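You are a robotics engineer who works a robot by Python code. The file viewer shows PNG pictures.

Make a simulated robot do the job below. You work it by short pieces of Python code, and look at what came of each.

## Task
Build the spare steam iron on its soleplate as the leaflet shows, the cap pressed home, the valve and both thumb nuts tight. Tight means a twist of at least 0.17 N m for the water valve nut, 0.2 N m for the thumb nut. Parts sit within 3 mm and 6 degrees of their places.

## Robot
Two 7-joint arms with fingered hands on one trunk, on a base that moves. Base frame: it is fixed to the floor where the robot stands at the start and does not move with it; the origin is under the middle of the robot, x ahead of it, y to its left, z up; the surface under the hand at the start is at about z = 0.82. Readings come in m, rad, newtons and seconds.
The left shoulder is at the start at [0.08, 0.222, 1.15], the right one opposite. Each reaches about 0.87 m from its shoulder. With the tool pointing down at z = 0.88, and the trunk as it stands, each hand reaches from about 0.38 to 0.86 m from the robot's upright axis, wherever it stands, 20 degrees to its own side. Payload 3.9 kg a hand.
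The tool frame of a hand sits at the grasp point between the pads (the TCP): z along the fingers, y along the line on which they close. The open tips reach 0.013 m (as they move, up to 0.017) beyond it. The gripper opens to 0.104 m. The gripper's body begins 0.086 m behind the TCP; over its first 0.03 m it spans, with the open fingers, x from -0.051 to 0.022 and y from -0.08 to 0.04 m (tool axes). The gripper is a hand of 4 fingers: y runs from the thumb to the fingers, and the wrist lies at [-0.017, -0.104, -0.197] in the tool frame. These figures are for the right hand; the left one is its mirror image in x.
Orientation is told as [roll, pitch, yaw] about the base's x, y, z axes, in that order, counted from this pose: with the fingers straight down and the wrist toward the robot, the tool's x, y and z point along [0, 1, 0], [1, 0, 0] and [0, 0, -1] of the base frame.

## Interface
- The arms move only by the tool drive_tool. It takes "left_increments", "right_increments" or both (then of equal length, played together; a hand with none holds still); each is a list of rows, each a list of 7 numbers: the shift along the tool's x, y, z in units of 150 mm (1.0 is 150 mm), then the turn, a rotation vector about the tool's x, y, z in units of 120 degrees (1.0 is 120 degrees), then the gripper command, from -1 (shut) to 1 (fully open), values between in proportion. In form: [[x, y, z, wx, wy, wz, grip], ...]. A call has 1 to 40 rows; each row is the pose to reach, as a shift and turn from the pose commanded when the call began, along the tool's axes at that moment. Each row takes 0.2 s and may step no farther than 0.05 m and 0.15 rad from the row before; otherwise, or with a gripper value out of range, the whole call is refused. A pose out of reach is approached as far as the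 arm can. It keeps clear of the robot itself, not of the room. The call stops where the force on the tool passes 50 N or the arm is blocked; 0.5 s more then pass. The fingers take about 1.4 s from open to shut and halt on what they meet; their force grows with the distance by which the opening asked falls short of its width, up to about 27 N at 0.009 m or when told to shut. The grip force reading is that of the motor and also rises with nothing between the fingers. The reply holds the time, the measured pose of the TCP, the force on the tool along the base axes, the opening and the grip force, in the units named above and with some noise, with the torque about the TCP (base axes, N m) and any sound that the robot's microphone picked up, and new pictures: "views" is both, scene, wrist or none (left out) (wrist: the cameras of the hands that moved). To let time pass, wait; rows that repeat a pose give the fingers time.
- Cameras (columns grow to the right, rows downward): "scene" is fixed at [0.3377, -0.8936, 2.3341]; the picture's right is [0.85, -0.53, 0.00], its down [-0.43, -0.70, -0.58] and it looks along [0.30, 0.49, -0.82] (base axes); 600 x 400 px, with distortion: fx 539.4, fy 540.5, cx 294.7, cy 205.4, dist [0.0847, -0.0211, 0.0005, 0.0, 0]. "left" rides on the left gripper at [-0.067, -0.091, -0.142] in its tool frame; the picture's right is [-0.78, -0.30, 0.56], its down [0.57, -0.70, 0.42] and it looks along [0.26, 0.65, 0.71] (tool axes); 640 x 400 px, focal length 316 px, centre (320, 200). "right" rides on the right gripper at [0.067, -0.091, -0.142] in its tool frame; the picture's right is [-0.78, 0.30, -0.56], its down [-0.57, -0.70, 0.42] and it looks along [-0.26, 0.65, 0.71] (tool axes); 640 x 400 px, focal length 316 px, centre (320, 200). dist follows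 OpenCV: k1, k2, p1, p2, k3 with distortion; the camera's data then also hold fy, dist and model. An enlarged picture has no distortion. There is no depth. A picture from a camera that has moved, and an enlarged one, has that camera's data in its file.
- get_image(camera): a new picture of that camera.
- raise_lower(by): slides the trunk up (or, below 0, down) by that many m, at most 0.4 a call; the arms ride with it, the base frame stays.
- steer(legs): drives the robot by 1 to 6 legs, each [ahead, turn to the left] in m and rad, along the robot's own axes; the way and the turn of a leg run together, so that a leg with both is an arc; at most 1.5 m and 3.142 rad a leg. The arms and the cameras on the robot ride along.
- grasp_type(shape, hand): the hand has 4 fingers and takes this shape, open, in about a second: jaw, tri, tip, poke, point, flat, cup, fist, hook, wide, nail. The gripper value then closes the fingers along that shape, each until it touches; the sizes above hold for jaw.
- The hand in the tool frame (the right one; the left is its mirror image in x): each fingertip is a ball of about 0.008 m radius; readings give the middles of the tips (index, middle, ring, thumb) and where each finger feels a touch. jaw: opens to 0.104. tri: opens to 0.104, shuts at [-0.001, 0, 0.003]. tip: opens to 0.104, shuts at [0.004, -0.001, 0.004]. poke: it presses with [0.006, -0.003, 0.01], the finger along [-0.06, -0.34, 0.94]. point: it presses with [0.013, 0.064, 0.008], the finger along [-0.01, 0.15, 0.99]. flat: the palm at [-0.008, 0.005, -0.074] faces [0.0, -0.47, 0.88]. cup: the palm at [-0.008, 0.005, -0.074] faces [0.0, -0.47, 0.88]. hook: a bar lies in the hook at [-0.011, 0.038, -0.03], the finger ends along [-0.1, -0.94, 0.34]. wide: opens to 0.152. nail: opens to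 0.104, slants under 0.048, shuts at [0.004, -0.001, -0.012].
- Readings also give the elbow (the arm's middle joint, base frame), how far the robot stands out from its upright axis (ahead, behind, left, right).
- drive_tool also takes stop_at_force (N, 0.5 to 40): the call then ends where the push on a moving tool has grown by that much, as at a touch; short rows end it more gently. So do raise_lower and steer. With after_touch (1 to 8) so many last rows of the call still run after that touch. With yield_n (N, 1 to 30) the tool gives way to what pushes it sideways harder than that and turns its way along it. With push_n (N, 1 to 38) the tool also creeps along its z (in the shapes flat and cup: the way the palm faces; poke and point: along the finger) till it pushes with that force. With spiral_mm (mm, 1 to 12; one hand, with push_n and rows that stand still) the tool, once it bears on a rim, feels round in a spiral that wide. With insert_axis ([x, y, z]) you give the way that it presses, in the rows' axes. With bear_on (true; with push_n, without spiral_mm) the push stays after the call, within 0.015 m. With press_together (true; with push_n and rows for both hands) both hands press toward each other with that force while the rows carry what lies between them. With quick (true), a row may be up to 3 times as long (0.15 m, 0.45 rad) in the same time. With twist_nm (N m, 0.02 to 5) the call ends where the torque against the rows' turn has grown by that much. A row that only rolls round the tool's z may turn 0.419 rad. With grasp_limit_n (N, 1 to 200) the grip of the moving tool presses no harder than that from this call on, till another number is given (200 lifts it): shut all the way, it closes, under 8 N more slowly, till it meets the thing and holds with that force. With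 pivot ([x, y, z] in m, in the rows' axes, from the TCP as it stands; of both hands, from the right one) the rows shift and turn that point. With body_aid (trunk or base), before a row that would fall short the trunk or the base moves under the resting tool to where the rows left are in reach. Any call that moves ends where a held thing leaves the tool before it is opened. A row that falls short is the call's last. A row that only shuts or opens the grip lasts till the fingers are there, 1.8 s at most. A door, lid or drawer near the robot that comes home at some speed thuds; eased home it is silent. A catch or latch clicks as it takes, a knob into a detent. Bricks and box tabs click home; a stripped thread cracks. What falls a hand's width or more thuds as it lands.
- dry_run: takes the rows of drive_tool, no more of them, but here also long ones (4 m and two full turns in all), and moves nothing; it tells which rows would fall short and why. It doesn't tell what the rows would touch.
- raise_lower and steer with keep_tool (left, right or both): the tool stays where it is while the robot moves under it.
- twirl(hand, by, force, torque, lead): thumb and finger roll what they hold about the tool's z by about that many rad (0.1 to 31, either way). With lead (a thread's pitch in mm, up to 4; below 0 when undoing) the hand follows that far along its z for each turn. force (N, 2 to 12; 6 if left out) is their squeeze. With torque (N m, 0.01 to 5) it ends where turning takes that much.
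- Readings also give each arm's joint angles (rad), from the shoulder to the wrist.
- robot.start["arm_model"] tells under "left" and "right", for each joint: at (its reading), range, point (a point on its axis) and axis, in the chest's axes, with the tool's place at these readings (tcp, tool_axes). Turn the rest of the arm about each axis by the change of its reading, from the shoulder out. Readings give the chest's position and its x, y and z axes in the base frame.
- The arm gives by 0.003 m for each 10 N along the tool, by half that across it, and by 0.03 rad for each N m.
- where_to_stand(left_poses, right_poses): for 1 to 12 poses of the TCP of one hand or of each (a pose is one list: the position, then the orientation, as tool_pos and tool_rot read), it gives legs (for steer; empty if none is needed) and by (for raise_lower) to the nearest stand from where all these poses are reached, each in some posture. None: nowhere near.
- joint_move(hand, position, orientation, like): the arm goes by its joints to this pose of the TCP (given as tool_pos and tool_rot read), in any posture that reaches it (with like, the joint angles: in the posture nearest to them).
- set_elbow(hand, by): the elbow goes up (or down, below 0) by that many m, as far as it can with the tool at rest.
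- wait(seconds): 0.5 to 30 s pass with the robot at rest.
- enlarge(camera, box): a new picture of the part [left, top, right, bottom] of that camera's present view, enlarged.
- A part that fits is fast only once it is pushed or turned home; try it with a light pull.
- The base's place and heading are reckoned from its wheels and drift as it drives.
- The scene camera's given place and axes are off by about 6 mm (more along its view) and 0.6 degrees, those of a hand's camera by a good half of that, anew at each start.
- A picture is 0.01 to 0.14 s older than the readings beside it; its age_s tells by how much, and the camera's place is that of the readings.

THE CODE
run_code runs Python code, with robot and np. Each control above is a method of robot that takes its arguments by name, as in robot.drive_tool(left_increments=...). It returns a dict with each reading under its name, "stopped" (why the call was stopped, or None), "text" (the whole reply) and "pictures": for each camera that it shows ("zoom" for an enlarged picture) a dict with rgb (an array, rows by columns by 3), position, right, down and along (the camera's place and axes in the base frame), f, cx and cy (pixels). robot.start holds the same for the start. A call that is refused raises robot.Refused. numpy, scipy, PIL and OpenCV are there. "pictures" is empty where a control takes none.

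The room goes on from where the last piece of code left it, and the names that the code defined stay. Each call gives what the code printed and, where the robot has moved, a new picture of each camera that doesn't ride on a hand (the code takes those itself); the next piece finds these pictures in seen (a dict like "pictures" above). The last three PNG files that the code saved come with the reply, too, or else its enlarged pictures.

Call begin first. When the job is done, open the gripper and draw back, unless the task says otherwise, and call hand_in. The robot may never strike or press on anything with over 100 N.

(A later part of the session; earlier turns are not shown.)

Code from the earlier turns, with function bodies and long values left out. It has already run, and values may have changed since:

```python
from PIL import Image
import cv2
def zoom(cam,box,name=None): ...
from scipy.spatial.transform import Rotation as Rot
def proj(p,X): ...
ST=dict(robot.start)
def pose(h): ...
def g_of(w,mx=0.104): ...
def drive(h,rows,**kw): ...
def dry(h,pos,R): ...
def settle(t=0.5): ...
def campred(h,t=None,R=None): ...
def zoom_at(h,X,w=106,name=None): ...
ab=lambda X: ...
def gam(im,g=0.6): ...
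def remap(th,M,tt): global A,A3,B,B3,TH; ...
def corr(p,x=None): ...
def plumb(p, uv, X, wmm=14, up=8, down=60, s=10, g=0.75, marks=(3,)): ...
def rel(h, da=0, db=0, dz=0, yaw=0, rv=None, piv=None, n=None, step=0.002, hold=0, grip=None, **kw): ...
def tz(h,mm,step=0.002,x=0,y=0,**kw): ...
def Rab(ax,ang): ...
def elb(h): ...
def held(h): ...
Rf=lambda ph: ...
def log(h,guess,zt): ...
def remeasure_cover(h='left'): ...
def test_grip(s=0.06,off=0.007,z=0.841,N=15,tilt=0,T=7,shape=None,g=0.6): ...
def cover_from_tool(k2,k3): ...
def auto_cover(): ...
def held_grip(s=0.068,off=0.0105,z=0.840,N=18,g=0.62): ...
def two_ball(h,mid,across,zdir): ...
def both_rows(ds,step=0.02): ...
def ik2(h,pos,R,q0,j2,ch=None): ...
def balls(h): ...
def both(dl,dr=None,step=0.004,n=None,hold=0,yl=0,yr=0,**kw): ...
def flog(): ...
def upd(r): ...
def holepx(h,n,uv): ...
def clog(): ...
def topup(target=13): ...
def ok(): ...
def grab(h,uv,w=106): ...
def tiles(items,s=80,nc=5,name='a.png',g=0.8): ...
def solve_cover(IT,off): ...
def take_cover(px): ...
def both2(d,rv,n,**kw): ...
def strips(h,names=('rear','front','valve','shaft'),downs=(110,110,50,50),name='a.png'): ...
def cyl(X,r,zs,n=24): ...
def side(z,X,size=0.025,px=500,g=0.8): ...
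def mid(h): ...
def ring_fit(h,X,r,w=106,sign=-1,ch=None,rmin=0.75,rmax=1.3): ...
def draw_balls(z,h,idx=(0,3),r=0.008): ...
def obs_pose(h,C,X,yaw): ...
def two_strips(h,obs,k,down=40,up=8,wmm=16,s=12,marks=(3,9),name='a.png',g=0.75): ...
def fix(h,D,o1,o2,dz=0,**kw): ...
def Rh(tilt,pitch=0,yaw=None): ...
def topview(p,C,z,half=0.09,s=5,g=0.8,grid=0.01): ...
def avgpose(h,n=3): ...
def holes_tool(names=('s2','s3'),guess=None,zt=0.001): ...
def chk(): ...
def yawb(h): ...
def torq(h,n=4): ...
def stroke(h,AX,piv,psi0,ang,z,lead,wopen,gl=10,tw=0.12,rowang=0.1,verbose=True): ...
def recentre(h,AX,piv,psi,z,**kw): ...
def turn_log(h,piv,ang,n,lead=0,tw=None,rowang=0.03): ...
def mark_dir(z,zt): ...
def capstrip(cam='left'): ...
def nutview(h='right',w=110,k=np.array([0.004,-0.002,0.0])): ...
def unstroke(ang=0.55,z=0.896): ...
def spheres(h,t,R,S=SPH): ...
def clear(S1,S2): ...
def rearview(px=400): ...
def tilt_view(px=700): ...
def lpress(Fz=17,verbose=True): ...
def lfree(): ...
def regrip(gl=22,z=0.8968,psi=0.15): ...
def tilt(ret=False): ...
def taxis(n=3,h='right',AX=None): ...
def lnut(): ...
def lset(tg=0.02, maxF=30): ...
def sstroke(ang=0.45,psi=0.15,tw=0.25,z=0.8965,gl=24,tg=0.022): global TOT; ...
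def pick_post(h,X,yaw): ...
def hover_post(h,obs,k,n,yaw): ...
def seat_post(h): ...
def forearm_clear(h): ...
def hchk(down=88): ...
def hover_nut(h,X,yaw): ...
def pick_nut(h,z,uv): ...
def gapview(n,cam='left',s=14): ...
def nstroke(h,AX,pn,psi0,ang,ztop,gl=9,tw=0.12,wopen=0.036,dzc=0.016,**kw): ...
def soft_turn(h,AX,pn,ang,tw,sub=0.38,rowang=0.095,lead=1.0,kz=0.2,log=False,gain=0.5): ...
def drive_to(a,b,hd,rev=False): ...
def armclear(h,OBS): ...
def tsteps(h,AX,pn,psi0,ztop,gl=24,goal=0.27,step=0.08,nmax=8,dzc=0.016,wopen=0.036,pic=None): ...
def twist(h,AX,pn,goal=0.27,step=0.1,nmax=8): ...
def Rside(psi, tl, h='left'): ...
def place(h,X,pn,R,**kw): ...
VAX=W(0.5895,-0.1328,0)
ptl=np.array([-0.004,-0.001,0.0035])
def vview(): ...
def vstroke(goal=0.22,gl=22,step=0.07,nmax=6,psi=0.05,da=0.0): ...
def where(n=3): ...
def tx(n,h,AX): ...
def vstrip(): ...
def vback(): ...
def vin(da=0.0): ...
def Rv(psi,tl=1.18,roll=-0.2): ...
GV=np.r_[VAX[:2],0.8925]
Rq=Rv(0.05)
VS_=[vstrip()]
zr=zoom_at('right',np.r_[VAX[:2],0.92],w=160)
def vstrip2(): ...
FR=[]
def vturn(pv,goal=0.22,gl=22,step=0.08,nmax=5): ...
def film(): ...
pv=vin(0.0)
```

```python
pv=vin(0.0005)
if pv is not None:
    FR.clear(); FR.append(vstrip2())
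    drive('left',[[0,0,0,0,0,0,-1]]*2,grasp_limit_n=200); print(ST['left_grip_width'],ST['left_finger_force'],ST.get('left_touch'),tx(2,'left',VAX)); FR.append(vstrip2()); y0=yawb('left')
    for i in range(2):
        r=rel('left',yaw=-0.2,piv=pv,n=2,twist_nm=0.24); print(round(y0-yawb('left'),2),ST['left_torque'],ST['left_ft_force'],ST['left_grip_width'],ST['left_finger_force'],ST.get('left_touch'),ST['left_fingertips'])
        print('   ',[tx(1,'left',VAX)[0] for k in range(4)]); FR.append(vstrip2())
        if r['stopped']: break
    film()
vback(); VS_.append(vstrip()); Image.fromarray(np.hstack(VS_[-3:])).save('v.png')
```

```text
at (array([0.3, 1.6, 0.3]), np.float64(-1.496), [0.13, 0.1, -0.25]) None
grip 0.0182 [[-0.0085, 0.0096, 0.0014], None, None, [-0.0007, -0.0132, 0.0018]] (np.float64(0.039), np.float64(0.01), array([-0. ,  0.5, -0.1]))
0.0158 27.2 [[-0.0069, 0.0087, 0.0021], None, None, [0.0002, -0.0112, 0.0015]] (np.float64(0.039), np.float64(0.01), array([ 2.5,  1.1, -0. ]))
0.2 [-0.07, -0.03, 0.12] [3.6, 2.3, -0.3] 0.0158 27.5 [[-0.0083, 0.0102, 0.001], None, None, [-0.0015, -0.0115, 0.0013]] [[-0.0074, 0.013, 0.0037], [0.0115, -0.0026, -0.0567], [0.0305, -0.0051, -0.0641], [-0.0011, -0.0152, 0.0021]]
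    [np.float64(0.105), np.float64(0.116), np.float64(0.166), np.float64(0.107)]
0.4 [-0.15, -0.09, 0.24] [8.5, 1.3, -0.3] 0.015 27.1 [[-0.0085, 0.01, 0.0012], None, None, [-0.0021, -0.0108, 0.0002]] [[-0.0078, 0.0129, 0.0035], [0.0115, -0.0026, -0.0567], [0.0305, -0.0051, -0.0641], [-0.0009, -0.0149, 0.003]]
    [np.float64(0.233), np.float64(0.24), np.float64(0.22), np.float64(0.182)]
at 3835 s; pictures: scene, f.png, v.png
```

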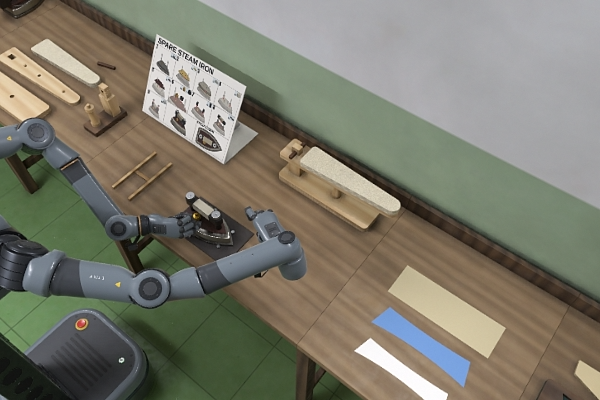

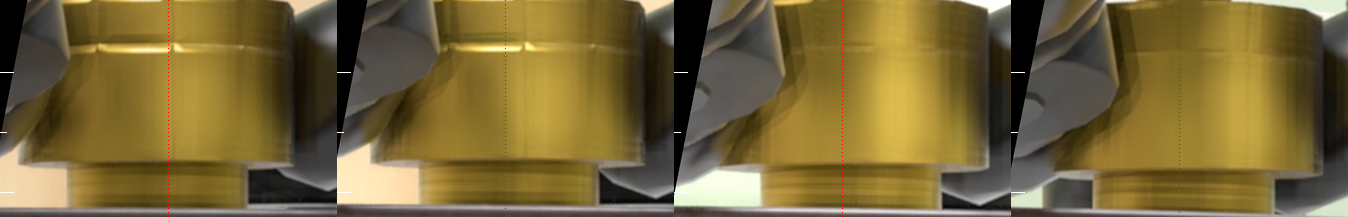

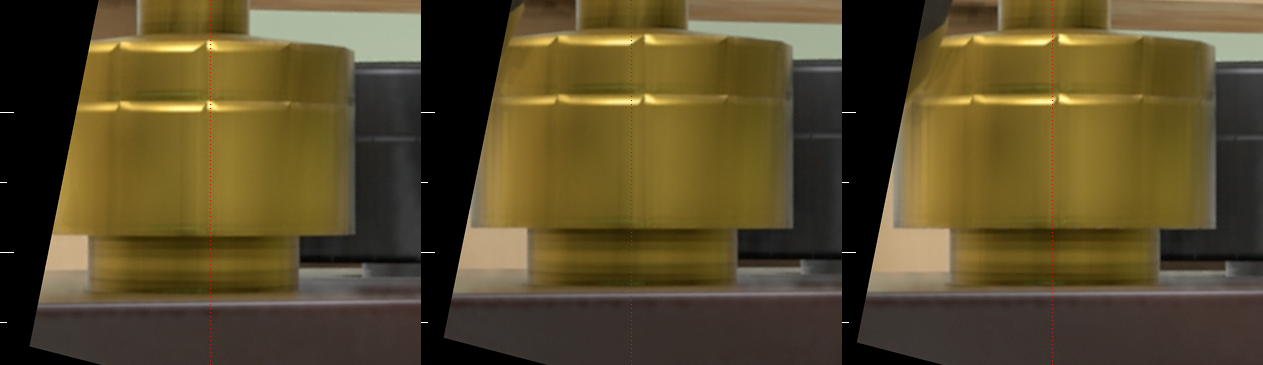

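```python
def phase(im):
    # position of the facet edges on the groove's highlight, as angles from the nut's middle
    g=im.astype(float); y=g[...,0]-g[...,2]; row=y[150:215].mean(0); xs=np.where(y[255:275].mean(0)>35)[0]; return xs.min(),xs.max()
def vfast(da=0.0,a1=0.2,a2=0.2,tw=0.3):
    pv=vin(da)
    if pv is None: return
    drive('left',[[0,0,0,0,0,0,-1]]*2,grasp_limit_n=200); T,s,F=tx(2,'left',VAX); print('  0',T,F,ST['left_grip_width']); y0=yawb('left')
    for ang in [a1,a2]:
        Rc=pose('left')[1]; ey=Rc[:,1]*[1,1,0]; f_=ab(np.clip(np.r_[F[:2],0]/6,-1,1))
        r=rel('left',f_[0],f_[1],0,yaw=-ang,piv=pv,n=2,twist_nm=tw); T0=ST['left_torque'][2]
        L=[tx(1,'left',VAX) for k in range(8 if ang is a2 else 2)]; F=np.mean([l[2] for l in L],0)
        print('  ',round(y0-yawb('left'),2),T0,np.round([l[0] for l in L],2),np.round(F,1),ST['left_grip_width'],ST.get('left_touch'),ST.get('heard'))
        if r['stopped'] or np.linalg.norm(F)>12: break
vfast(0.0005,0.2,0.22)
vback(); VS_.append(vstrip()); Image.fromarray(np.hstack(VS_[-3:])).save('v.png')
```

```text
at (array([ 1.4,  0.7, -0.7]), np.float64(-1.498), [0.04, 0.12, 0.23]) None
grip 0.0169 [[-0.0069, 0.0092, 0.0031], None, None, [-0.0007, -0.0129, 0.0026]] (np.float64(0.034), np.float64(0.015), array([0.8, 0.2, 0.2]))
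  0 0.02 [ 2.9  0.5 -0.1] 0.0142
   0.19 0.12 [0.14 0.11] [ 6.2  0.7 -0.2] 0.0138 [[-0.0085, 0.0087, 0.0021], None, None, [-0.0001, -0.0123, -0.0001]] None
   0.42 0.23 [0.2  0.18 0.19 0.21 0.24 0.22 0.29 0.23] [ 7.3 -0.7 -0.1] 0.013 [[-0.0086, 0.0101, 0.0008], None, None, [0.0003, -0.0096, 0.0009]] None
at 3859 s; pictures: scene, v.png
```

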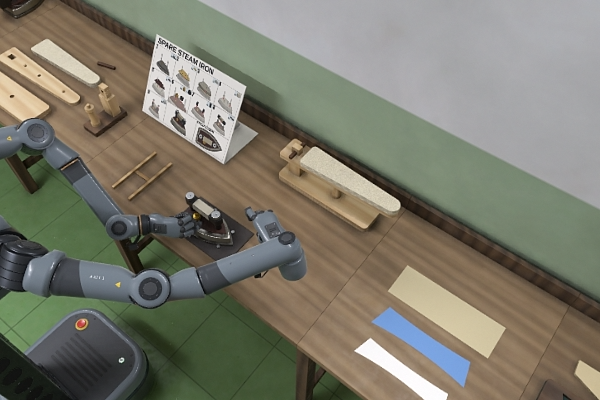

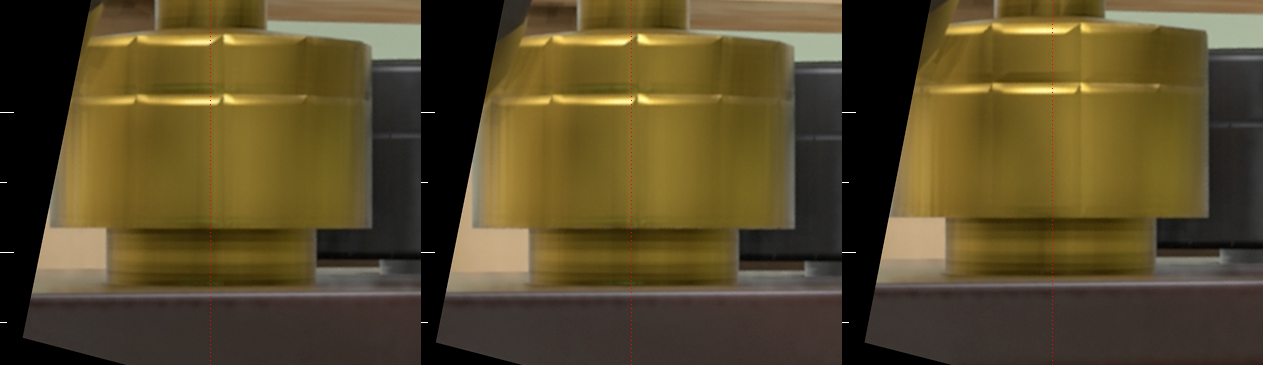

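```python
def rtop():
    X=np.r_[VAX[:2],0.8975]; z=zoom_at('right',X,w=50); top,f=topview(z,X,0.8975,half=0.015,s=11,g=0.9,grid=0.1); return top
def vfast(da=0.0,angs=(0.14,0.14,0.14),tw=0.3):
    FR.clear(); FR.append(rtop()); pv=vin(da)
    if pv is None: return
    drive('left',[[0,0,0,0,0,0,-1]]*2,grasp_limit_n=200); T,s,F=tx(2,'left',VAX); print('  0',T,F,ST['left_grip_width']); y0=yawb('left'); FR.append(rtop())
    for i,ang in enumerate(angs):
        f_=ab(np.clip(np.r_[F[:2],0]/8,-0.7,0.7))
        r=rel('left',f_[0],f_[1],0,yaw=-ang,piv=pv,n=int(np.ceil(ang/0.145)),twist_nm=tw); T0=ST['left_torque'][2]
        L=[tx(1,'left',VAX) for k in range(6 if i==len(angs)-1 else 3)]; F=np.mean([l[2] for l in L],0); FR.append(rtop())
        print('  ',round(y0-yawb('left'),2),T0,np.round([l[0] for l in L],2),np.round(F,1),ST['left_grip_width'],ST.get('left_touch'),ST.get('heard'))
        if r['stopped'] or np.linalg.norm(F)>12: break
vfast(0.001)
drive('left',[[0,0,0,0,0,0,g_of(0.029)]]*2); FR.append(rtop())
vback(); FR.append(rtop()); film(); VS_.append(vstrip()); Image.fromarray(np.hstack(VS_[-3:])).save('v.png')
```

```text
at (array([1.3, 0.8, 0.5]), np.float64(-1.496), [-0.35, -0.32, 0.09]) None
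grip 0.0178 [[-0.0071, 0.0085, 0.0029], None, None, [-0.0011, -0.014, 0.0026]] (np.float64(0.035), np.float64(0.015), array([ 1.1, -0.6,  0.3]))
  0 0.09 [ 3.2  1.  -0.3] 0.0137
   0.14 0.05 [0.05 0.06 0.06] [7.9 1.2 0.1] 0.0121 [[-0.0085, 0.0081, 0.0002], None, None, [-0.0001, -0.013, -0.0006]] None
   0.28 0.09 [0.05 0.06 0.02] [9.5 0.5 0.1] 0.0114 [[-0.0079, 0.0081, -0.001], None, None, [-0.0009, -0.0107, -0.0005]] None
   0.42 0.07 [ 0.01  0.01 -0.02 -0.01  0.02 -0.01] [11.2 -1.3 -0. ] 0.0111 [[-0.0086, 0.0095, -0.0019], None, None, [-0.0012, -0.0109, -0.0031]] None
at 3884 s; pictures: scene, f.png, v.png
```

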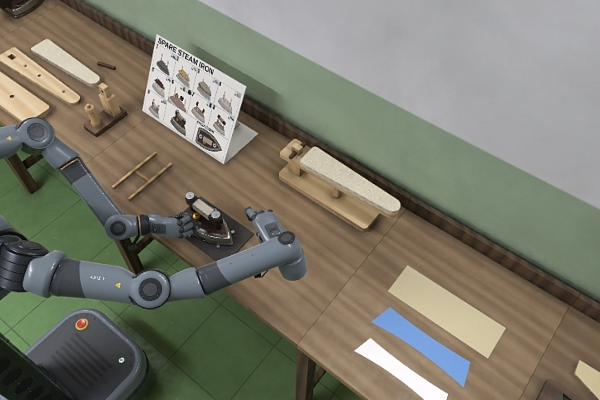

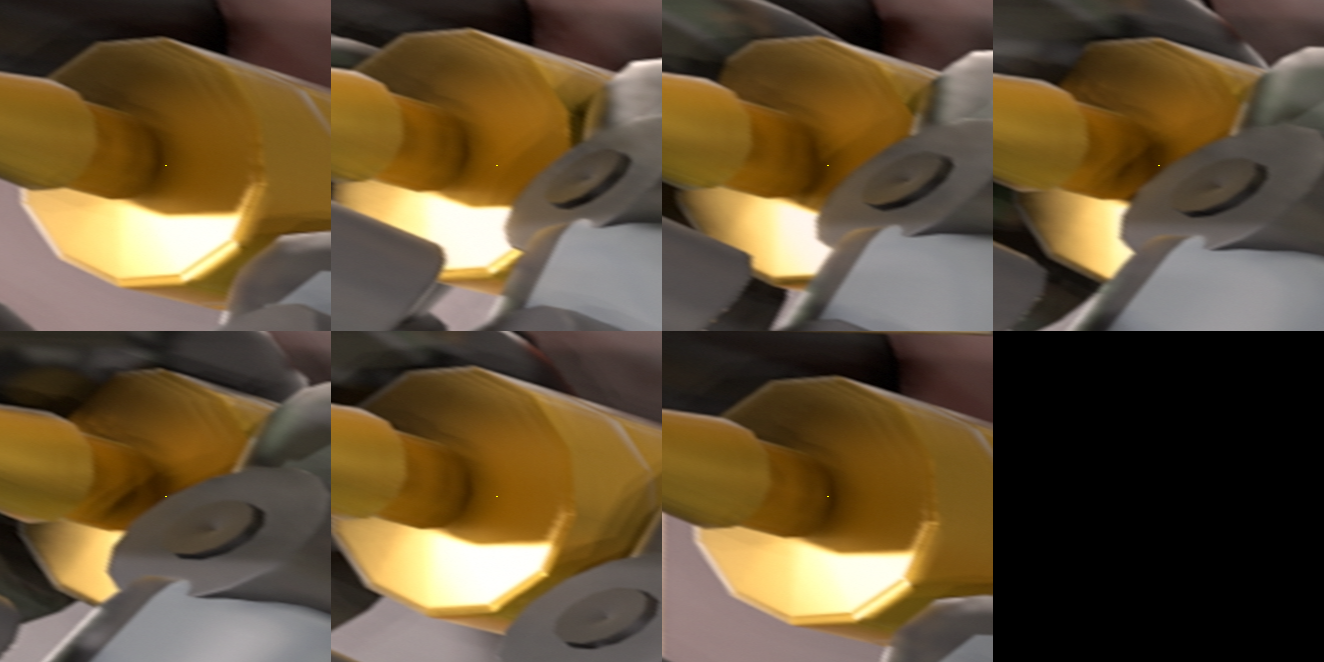

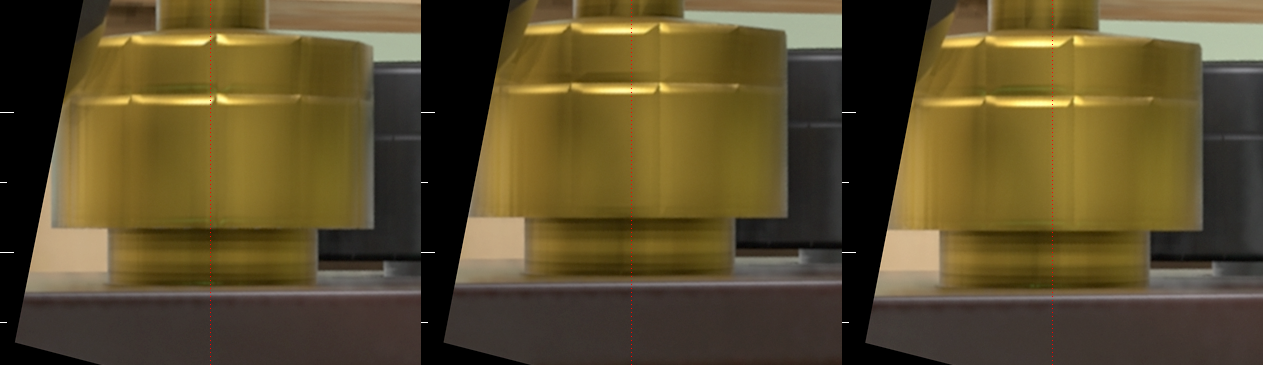

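```python
X=np.r_[VAX[:2],0.888]; u,v=proj(campred('left'),X); box=[int(u-53),int(v-33),int(u+53),int(v+33)]
IM=[]
for i in range(8):
    IM.append(np.asarray(zoom('left',box)['rgb']).astype(np.float32)); settle(0.7)
Image.fromarray(gam(IM[0].astype(np.uint8),0.8)).resize((1280,800),Image.BICUBIC).save('a.png')
D=np.std(IM,0).mean(2); Image.fromarray(np.clip(D*20,0,255).astype(np.uint8)).resize((1280,800)).save('d.png')
```

```text
at 3889 s; pictures: scene, a.png, d.png
```

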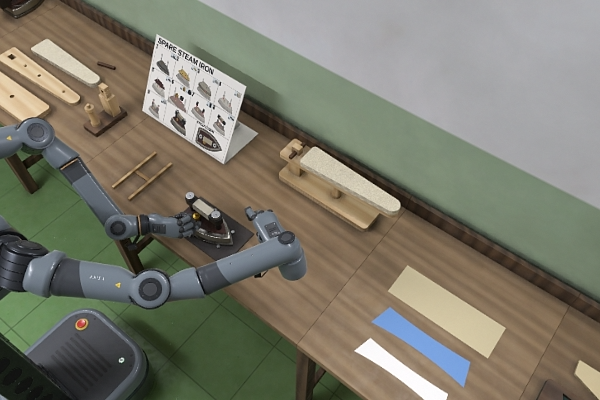

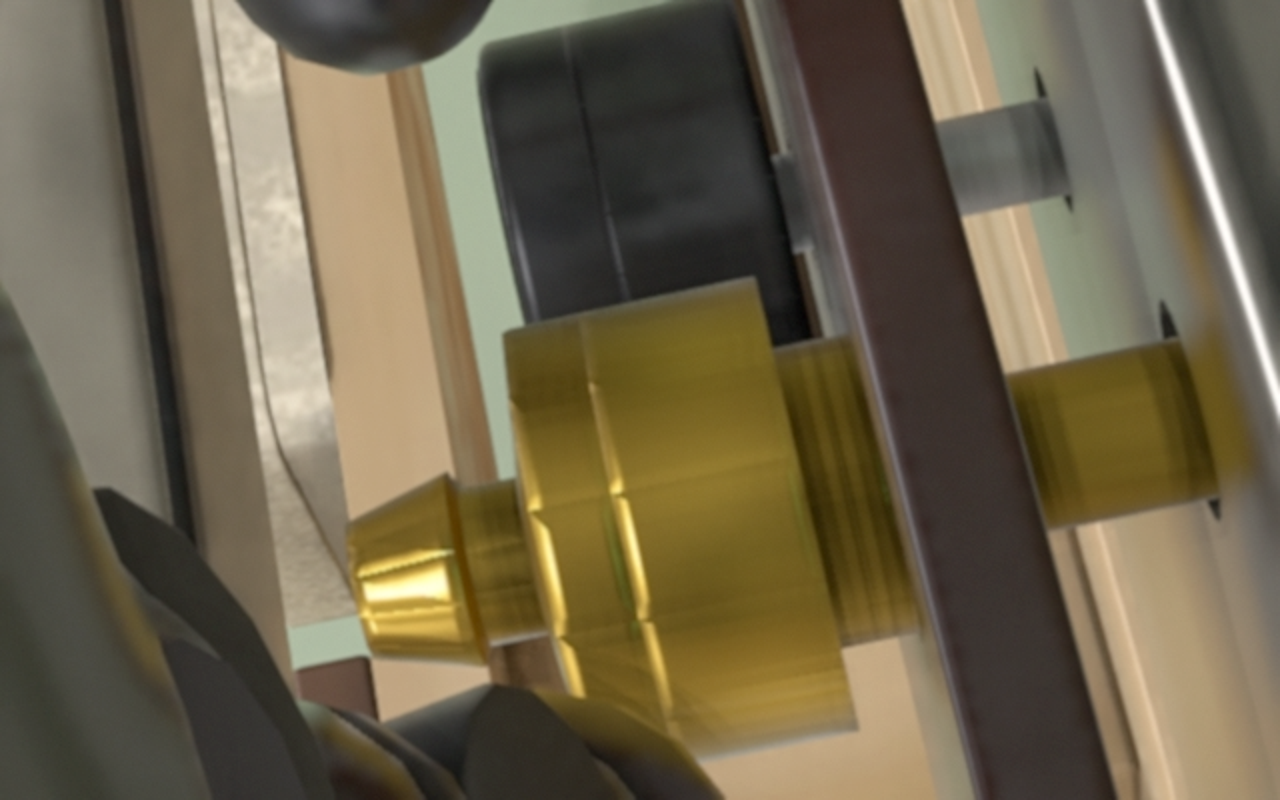

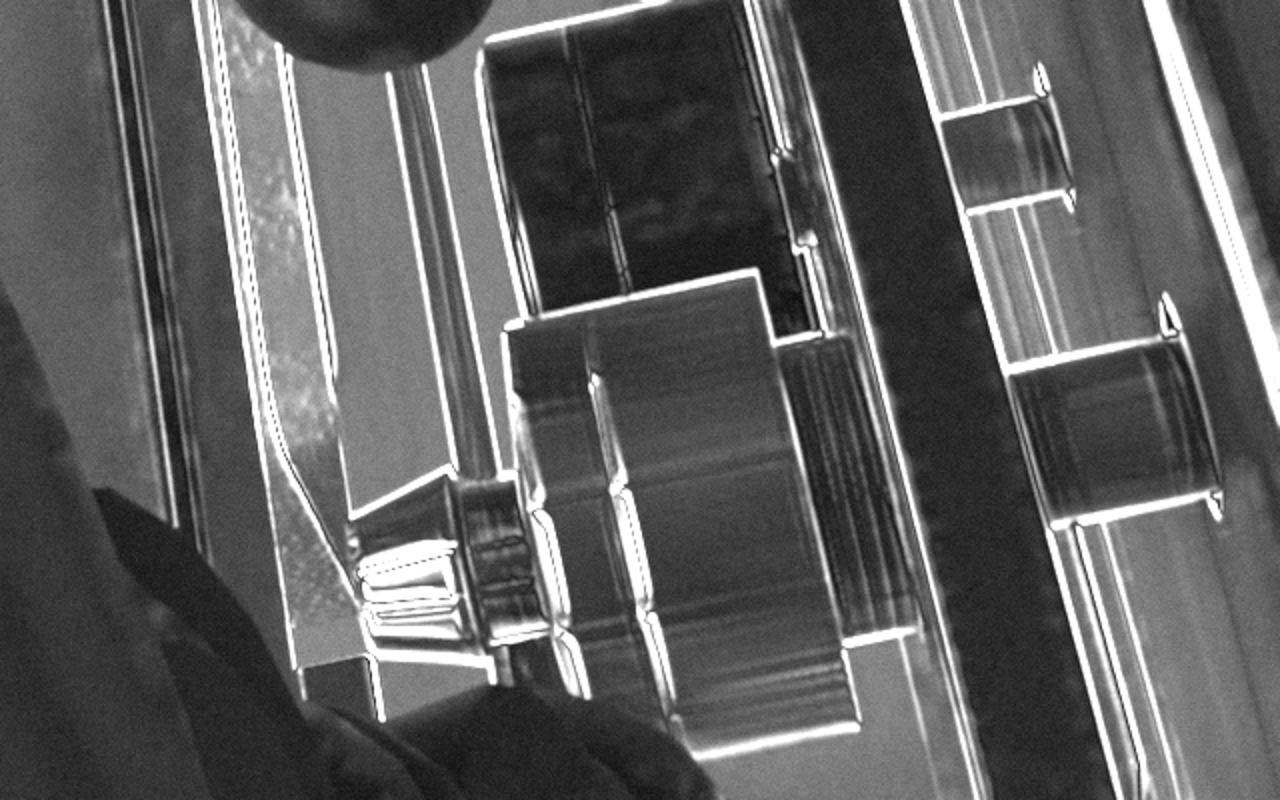

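```python
G=[cv2.cvtColor(i,cv2.COLOR_RGB2GRAY) for i in IM]
P_={'nutmark':(255,225,345,335),'nutcorner':(360,120,400,190),'tip':(165,230,250,340),'stemhole':(560,140,630,275),'cap':(230,5,330,70),'shafthole':(490,25,550,115),'plate':(455,40,500,115)}
for k,(x0,y0,x1,y1) in P_.items():
    out=[]
    for g in G[1:]:
        Wm=np.array([[1,0,x0],[0,1,y0]],np.float32)
        m=cv2.matchTemplate(g,G[0][y0:y1,x0:x1],cv2.TM_CCOEFF_NORMED); sub=m[max(0,y0-12):y0+13,x0-12:x0+13]; j,i=np.unravel_index(sub.argmax(),sub.shape); Wm[0,2]=x0-12+i; Wm[1,2]=max(0,y0-12)+j
        try: _,Wm=cv2.findTransformECC(G[0][y0:y1,x0:x1],g,Wm,cv2.MOTION_TRANSLATION,(3,50,1e-5),None,3)
        except Exception as e: pass
        out.append((round(float(Wm[0,2]-x0),1),round(float(Wm[1,2]-y0),1)))
    print(k,out)
```

```text
nutmark [(1.1, -4.3), (1.5, -4.8), (1.3, -4.4), (1.4, -4.1), (1.5, -4.1), (1.4, -4.1), (1.4, -4.2)]
nutcorner [(1.2, -3.9), (1.5, -4.4), (1.4, -4.0), (1.5, -3.7), (1.5, -3.7), (1.4, -3.7), (1.4, -3.8)]
tip [(1.3, -3.9), (1.5, -4.4), (1.4, -4.0), (1.5, -3.6), (1.5, -3.6), (1.5, -3.6), (1.5, -3.8)]
stemhole [(1.2, -4.1), (1.6, -4.6), (1.5, -4.2), (1.6, -3.8), (1.6, -3.9), (1.5, -3.9), (1.6, -4.0)]
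cap [(1.7, -2.9), (1.9, -3.3), (1.8, -3.0), (1.8, -2.8), (1.8, -2.8), (1.8, -2.8), (1.8, -2.9)]
shafthole [(1.5, -3.2), (1.8, -3.7), (1.7, -3.3), (1.7, -3.0), (1.7, -3.1), (1.7, -3.0), (1.7, -3.2)]
plate [(1.4, -3.2), (1.8, -3.6), (1.7, -3.3), (1.7, -3.0), (1.8, -3.0), (1.7, -3.0), (1.7, -3.1)]
at 3889 s; pictures: none, as the robot has not moved
```

```python
def vtest(da=-0.0003,step=0.07,nmax=6,goal=0.3,gl=200,ns=4):
    FR.clear(); FR.append(rtop()); pv=vin(da)
    if pv is None: return
    h='left'; drive(h,[[0,0,0,0,0,0,-1]]*2,grasp_limit_n=gl); T,s,F=tx(3,h,VAX); print('  0',T,F,ST['left_grip_width']); y0=yawb(h); FR.append(rtop())
    for i in range(nmax):
        Rc=pose(h)[1]; ey=Rc[:,1]*[1,1,0]; ey/=np.linalg.norm(ey); ez=np.cross(ey,[0,0,1.]); ez*=np.sign(ez@A3)
        f_=ab(ey*np.clip(F@ey/6,-0.6,0.6)-ez*np.clip((F@ez-1)*0.15,-0.7,0.7))
        r=rel(h,f_[0],f_[1],0,yaw=-step,piv=pv,n=1)
        T,s,F=tx(ns,h,VAX); FR.append(rtop())
        print('  ',round(y0-yawb(h),2),T,s,F,ST['left_grip_width'],ST.get('left_touch'),ST.get('heard'))
        if r['stopped'] or np.linalg.norm(F)>11 or T>goal: break
def film(n=5):
    L=FR+[FR[0]*0]*(-len(FR)%n); Image.fromarray(np.vstack([np.hstack(L[i:i+n]) for i in range(0,len(L),n)])).save('f.png')
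vtest()
drive('left',[[0,0,0,0,0,0,g_of(0.029)]]*2); FR.append(rtop())
vback(); FR.append(rtop()); film(); VS_.append(vstrip()); Image.fromarray(np.hstack(VS_[-3:])).save('v.png')
```

```text
at (array([-0.9, -0.3,  1. ]), np.float64(-1.497), [0.13, -0.03, 0.02]) None
grip 0.0176 [[-0.0063, 0.0079, 0.0054], None, None, [-0.0007, -0.0151, 0.0034]] (np.float64(-0.029), np.float64(0.01), array([-0.8, -0.7, -0.2]))
  0 -0.01 [-1.  -0.4 -0.2] 0.0166
   0.07 0.014 0.018 [-0.8 -0.3 -0.1] 0.0162 [[-0.006, 0.0079, 0.0035], None, None, [-0.001, -0.014, 0.0022]] None
   0.13 0.055 0.024 [-3.   1.2 -0. ] 0.0135 [[-0.0061, 0.0079, 0.0042], None, None, [0.0, -0.0139, 0.0031]] None
   0.21 0.103 0.026 [-3.2  0.3 -0. ] 0.0135 [[-0.006, 0.0076, 0.0046], None, None, [-0.0001, -0.0138, 0.002]] None
   0.28 0.042 0.004 [-2.8 -0.2 -0.5] 0.0135 [[-0.0063, 0.0082, 0.0043], None, None, [-0.0009, -0.0136, 0.002]] None
   0.35 0.169 0.007 [-4.   0.3 -0.4] 0.0133 [[-0.0059, 0.0088, 0.0042], None, None, [0.0006, -0.013, 0.0022]] None
   0.42 0.01 0.017 [-1.2 -2.5 -0.4] 0.0129 [[-0.0068, 0.0067, 0.0035], None, None, [0.0008, -0.0128, 0.0028]] None
at 3923 s; pictures: scene, f.png, v.png
```

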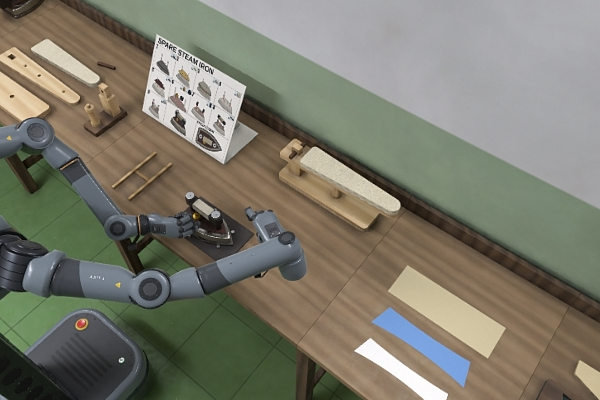

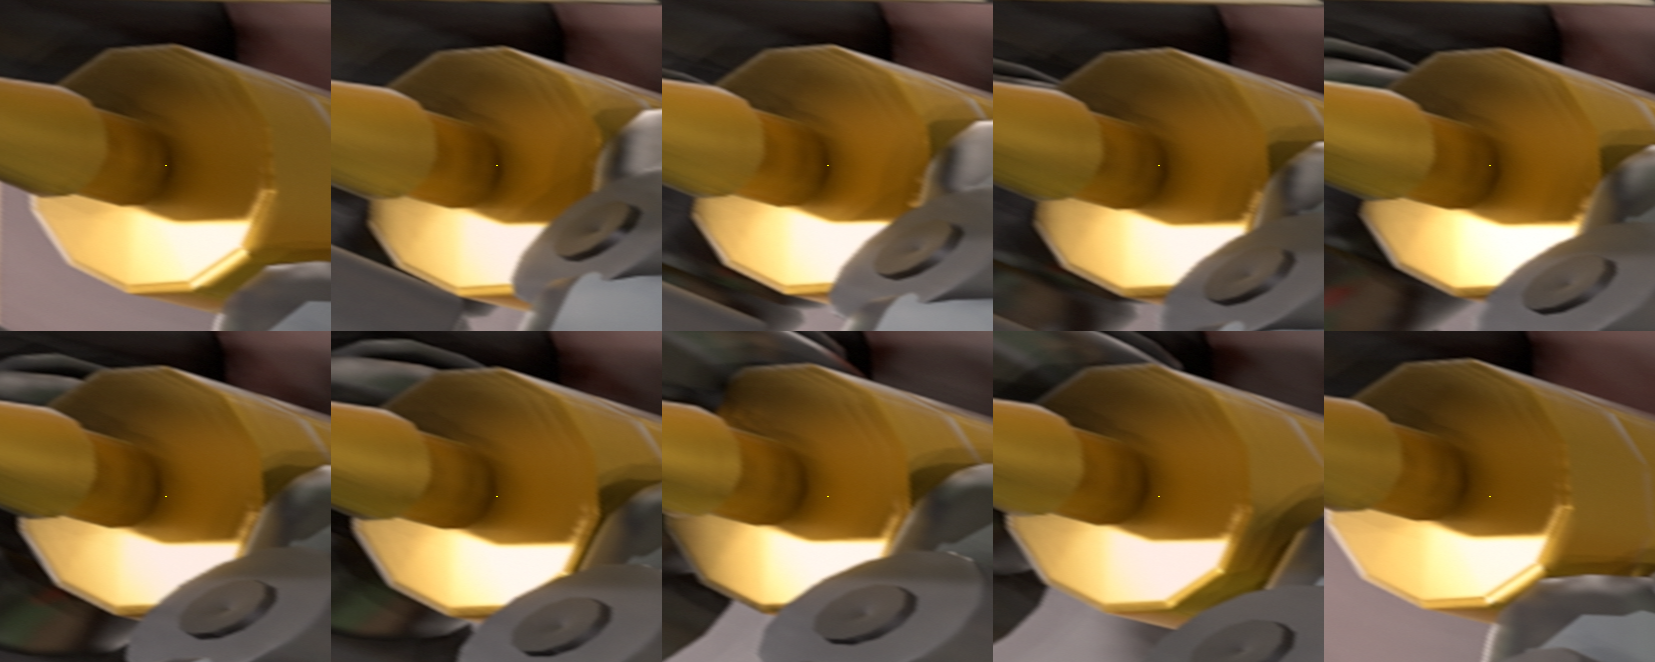

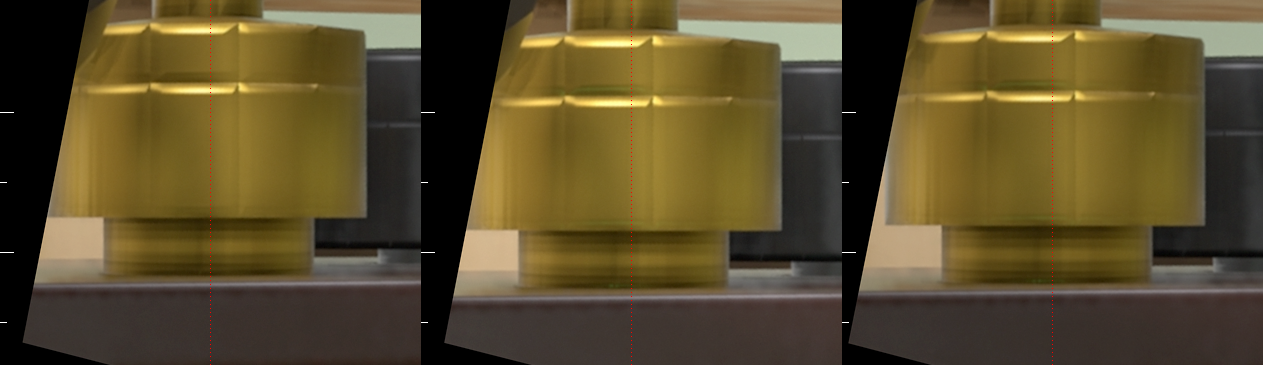

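```python
def vfast(da=0.0,angs=(0.2,0.2),tw=0.32):
    FR.clear(); FR.append(rtop()); pv=vin(da); h='left'
    if pv is None: return
    drive(h,[[0,0,0,0,0,0,-1]]*2,grasp_limit_n=200); T,s,F=tx(2,h,VAX); print('  0',T,F,ST['left_grip_width']); y0=yawb(h); FR.append(rtop())
    for i,ang in enumerate(angs):
        Rc=pose(h)[1]; ey=Rc[:,1]*[1,1,0]; ey/=np.linalg.norm(ey); ez=np.cross(ey,[0,0,1.]); ez*=np.sign(ez@A3)
        f_=ab(ey*np.clip(F@ey/6,-0.6,0.6)-ez*np.clip((F@ez-4)*0.15,-0.7,0.7))
        r=rel(h,f_[0],f_[1],0,yaw=-ang,piv=pv,n=int(np.ceil(ang/0.145)),twist_nm=tw); T0=ST['left_torque'][2]
        L=[tx(1,h,VAX) for k in range(6 if i==len(angs)-1 else 3)]; F=np.mean([l[2] for l in L],0); FR.append(rtop())
        print('  ',round(y0-yawb(h),2),T0,np.round([l[0] for l in L],2),np.round(F,1),ST['left_grip_width'],ST.get('left_touch'),ST.get('heard'))
        if r['stopped'] or np.linalg.norm(F)>12: break
vfast(0.0003,(0.2,0.14,0.08))
drive('left',[[0,0,0,0,0,0,g_of(0.029)]]*2); FR.append(rtop())
vback(); FR.append(rtop()); film(4); VS_.append(vstrip()); Image.fromarray(np.hstack(VS_[-3:])).save('v.png')
```

```text
at (array([0.4, 0.1, 1.5]), np.float64(-1.497), [-0.09, -0.01, 0.22]) None
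grip 0.0193 [[-0.0071, 0.0082, 0.0036], None, None, [-0.0013, -0.0139, 0.0017]] (np.float64(0.015), np.float64(0.015), array([0.9, 0.1, 0.1]))
  0 0.054 [ 3.   0.4 -0.1] 0.0144
   0.2 0.04 [0.03 0.04 0.07] [ 8.   0.7 -0.1] 0.0134 [[-0.0083, 0.0084, 0.0005], None, None, [0.0003, -0.012, -0.0013]] None
   0.34 0.07 [0.03 0.06 0.08] [12.3  0.9  0.7] 0.0135 [[-0.0073, 0.0076, -0.0007], None, None, [-0.0006, -0.011, -0.0024]] None
at 3945 s; pictures: scene, f.png, v.png
```

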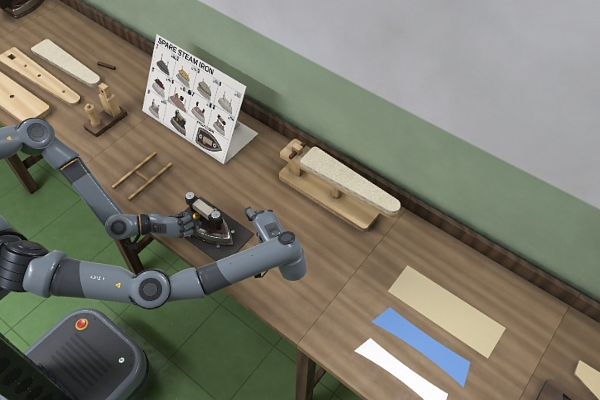

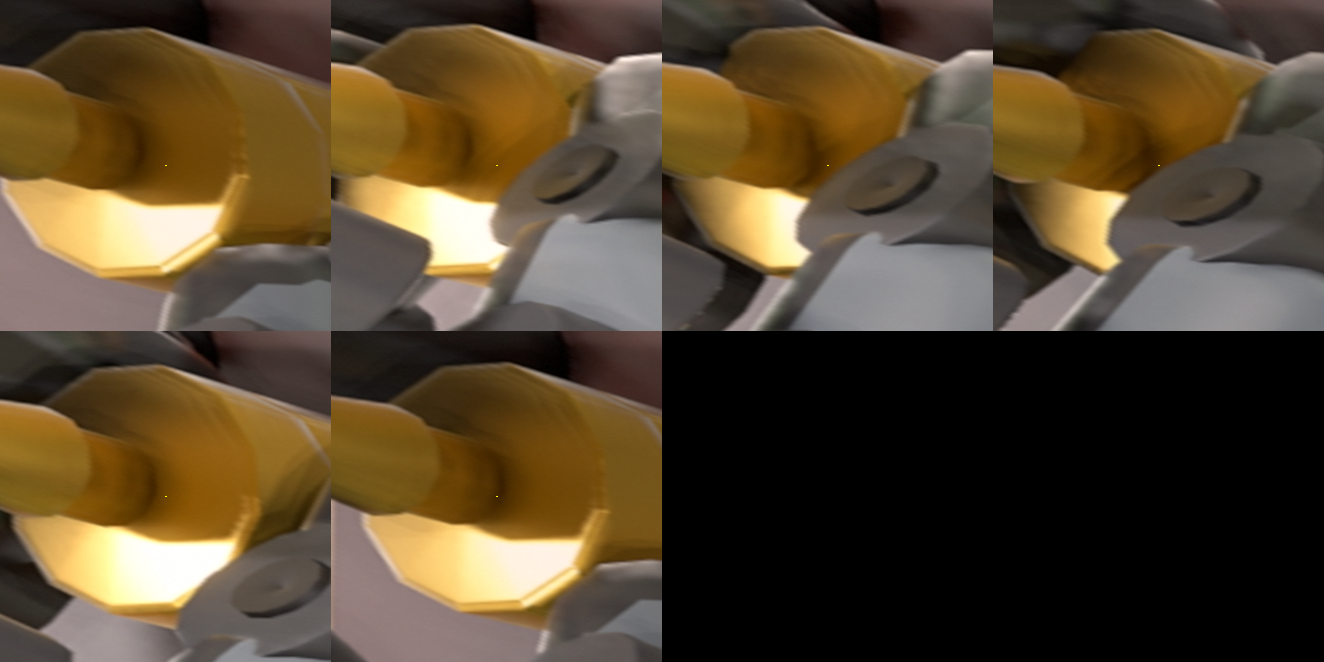

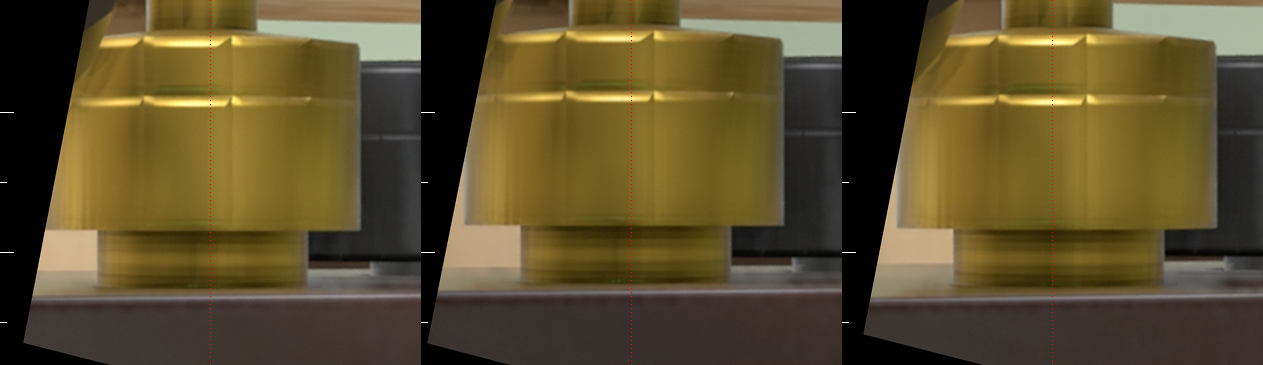

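```python
def vfine(da=-0.0005,step=0.015,nmax=26,goal=0.23,gl=200,ns=2):
    FR.clear(); FR.append(rtop()); pv=vin(da); h='left'
    if pv is None: return
    drive(h,[[0,0,0,0,0,0,-1]]*2,grasp_limit_n=gl); T,s,F=tx(3,h,VAX); print('  0',T,F,ST['left_grip_width'],ST.get('left_touch')); y0=yawb(h); FR.append(rtop())
    pv=(np.array(ST['left_touch'][0])+ST['left_touch'][3])/2
    for i in range(nmax):
        r=rel(h,0,0,0,yaw=-step,piv=pv,n=1)
        T,s,F=tx(ns,h,VAX)
        print('  ',round(y0-yawb(h),3),T,F,ST['left_grip_width'],ST['left_finger_force'],ST.get('heard'))
        if T>goal:
            o=tx(6,h,VAX); print('   hold',o)
            if o[0]>goal-0.01: break
        if r['stopped'] or np.linalg.norm(F)>11: break
    FR.append(rtop()); print(ST.get('left_touch'))
vfine()
drive('left',[[0,0,0,0,0,0,g_of(0.029)]]*2); FR.append(rtop())
vback(); FR.append(rtop()); film(5); VS_.append(vstrip()); Image.fromarray(np.hstack(VS_[-3:])).save('v.png')
```

```text
at (array([-0.7, -0.3,  0.7]), np.float64(-1.492), [-0.15, -0.09, 0.29]) None
grip 0.0146 [[-0.0062, 0.0071, 0.0041], None, None, [-0.0009, -0.0145, 0.0019]] (np.float64(-0.034), np.float64(0.015), array([-0.2, -0.7, -0.2]))
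  0 0.04 [2.6 0.7 0.2] 0.0127 [[-0.0068, 0.0073, 0.0018], None, None, [-0.0002, -0.0141, 0.001]]
   0.015 0.068 [ 2.4  1.8 -0.1] 0.0127 27.0 None
   0.029 0.05 [ 3.7  1.1 -0. ] 0.0127 27.5 None
   0.044 0.053 [3.5 0.2 0.2] 0.0127 27.0 None
   0.055 0.098 [3.9 0.4 0.1] 0.0127 26.4 None
   0.07 0.082 [ 4.2  0.5 -0. ] 0.0126 26.8 None
   0.085 0.11 [4.2 1.  0.1] 0.0126 26.8 None
   0.097 0.101 [ 4.2  1.1 -0.1] 0.0124 26.8 None
   0.116 0.096 [ 4.7  1.6 -0.1] 0.0123 26.8 None
   0.127 0.134 [ 4.6  2.3 -0. ] 0.0124 26.7 None
   0.148 0.014 [7.9 1.2 0. ] 0.0132 27.4 None
   0.163 -0.002 [ 9.6  0.4 -0.1] 0.0132 26.7 None
   0.175 -0.003 [10.   1.2 -0.1] 0.0126 27.0 None
   0.195 0.091 [9.8 1.2 0.2] 0.0127 26.4 None
   0.205 0.044 [10.7  0.5  0.1] 0.012 27.5 None
   0.22 0.094 [10.1  1.3  0.2] 0.0119 27.6 None
   0.231 0.098 [10.   2.6 -0. ] 0.0121 27.1 None
   0.248 0.077 [9.2 1.9 0. ] 0.012 27.0 None
   0.263 0.108 [11.3  1.9  0.1] 0.012 27.2 None
[[-0.0076, 0.0083, -0.0014], None, None, [-0.0005, -0.0123, -0.0009]]
at 3989 s; pictures: scene, f.png, v.png
```

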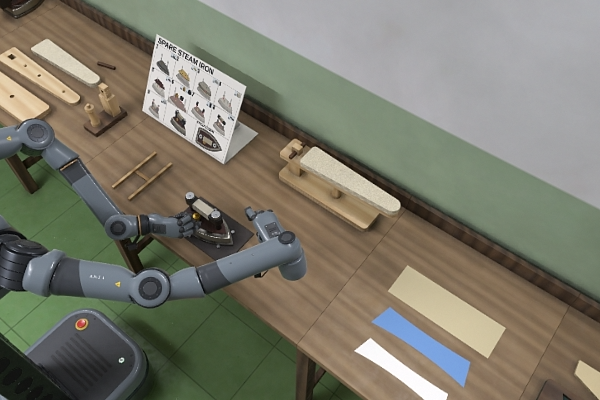

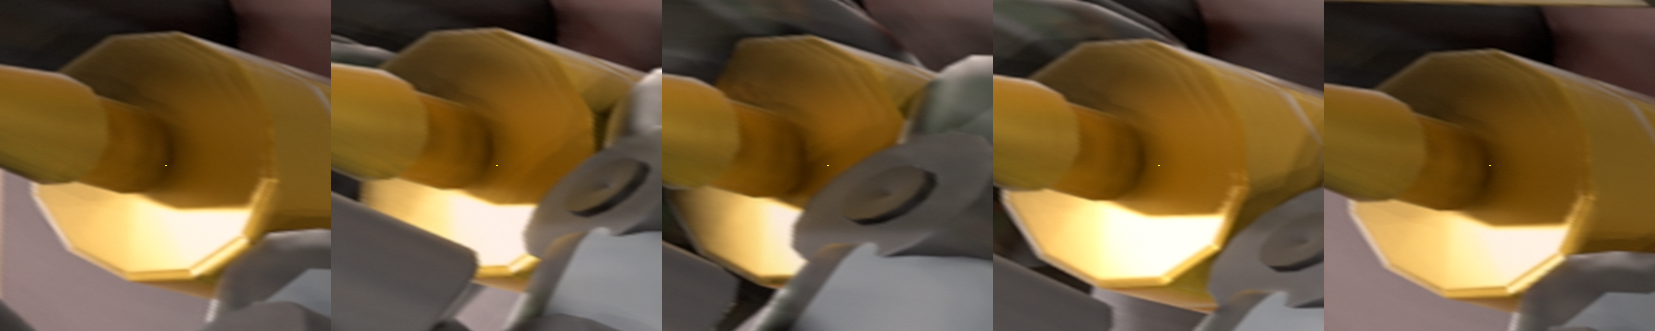

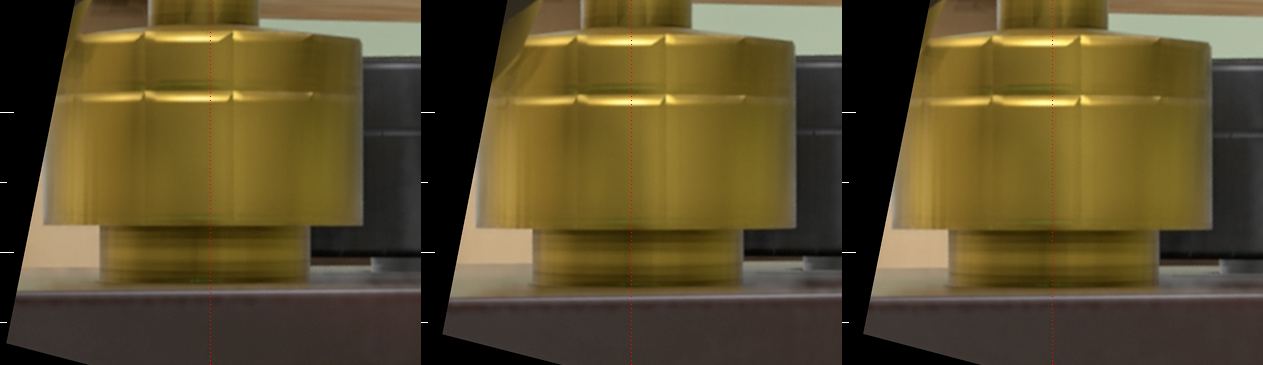

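```python
def vone(da=-0.001,ang=0.42,tw=0.3,dz=0.0,gl=200):
    global GV
    G0=GV.copy(); GV=GV+[0,0,dz]; pv=vin(da); GV=G0; h='left'
    if pv is None: return
    drive(h,[[0,0,0,0,0,0,-1]]*2,grasp_limit_n=gl); y0=yawb(h); print('  0',ST['left_torque'][2],ST['left_ft_force'],ST['left_grip_width'],ST.get('left_touch'))
    r=rel(h,0,0,0,yaw=-ang,piv=pv,n=3,twist_nm=tw); T0=ST['left_torque'][2]
    L=[tx(1,h,VAX) for k in range(5)]; F=np.mean([l[2] for l in L],0)
    print('  ',round(y0-yawb(h),2),T0,np.round([l[0] for l in L],2),np.round(F,1),ST['left_grip_width'],ST.get('left_touch'),ST.get('heard'))
    return np.mean([l[0] for l in L])
for k in range(3):
    T=vone(dz=-0.001); 
    if T is not None and T>0.2:
        rel('left',0,0,0,yaw=0.25,piv=ptl,n=3); print('eased',tx(2,'left',VAX))
    vback(); VS_.append(vstrip())
    if T is not None and T>0.2: break
Image.fromarray(np.hstack(VS_[-(k+2):])).save('v.png')
```

```text
at (array([-1.9,  0.8, -2.1]), np.float64(-1.489), [-0.65, 0.53, 0.99]) None
grip 0.0018 None (np.float64(-0.003), np.float64(0.045), array([-12.4,  -6.9,   2.4]))
at (array([-0.1, -0.7,  0.2]), np.float64(-1.496), [-0.15, 0.03, -0.03]) None
grip 0.0187 [[-0.0071, 0.0069, 0.0029], None, None, [-0.0008, -0.0142, 0.0018]] (np.float64(0.021), np.float64(0.0), array([ 0.7, -0.2, -0.3]))
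  0 -0.01 [0.9, 0.9, -0.2] 0.0177 [[-0.0073, 0.0072, 0.0029], None, None, [-0.001, -0.0147, 0.0016]]
   0.42 0.18 [0.12 0.12 0.11 0.1  0.08] [-2.1  1.6  0. ] 0.0131 [[-0.0072, 0.0074, 0.004], None, None, [0.0006, -0.013, 0.0021]] None
at (array([-1.4, -0.9, -1.2]), np.float64(-1.493), [-0.14, -0.38, 0.27]) None
grip 0.0177 [[-0.007, 0.007, 0.0053], None, None, [0.0002, -0.0153, 0.0054]] (np.float64(0.042), np.float64(0.021), array([-0.4, -1.2,  0.1]))
  0 -0.03 [-3.5, -1.3, -0.4] 0.0141 [[-0.0058, 0.0059, 0.0044], None, None, [0.0016, -0.0156, 0.0036]]
STOPPED: stopped in row 2 (left hand): the torque grew by the amount asked; the commanded pose is now the measured one
   0.09 0.01 [ 0.1   0.04  0.04 -0.01 -0.04] [-11.6  -4.    2.5] 0.0002 None None
at 4044 s; pictures: scene, v.png
```

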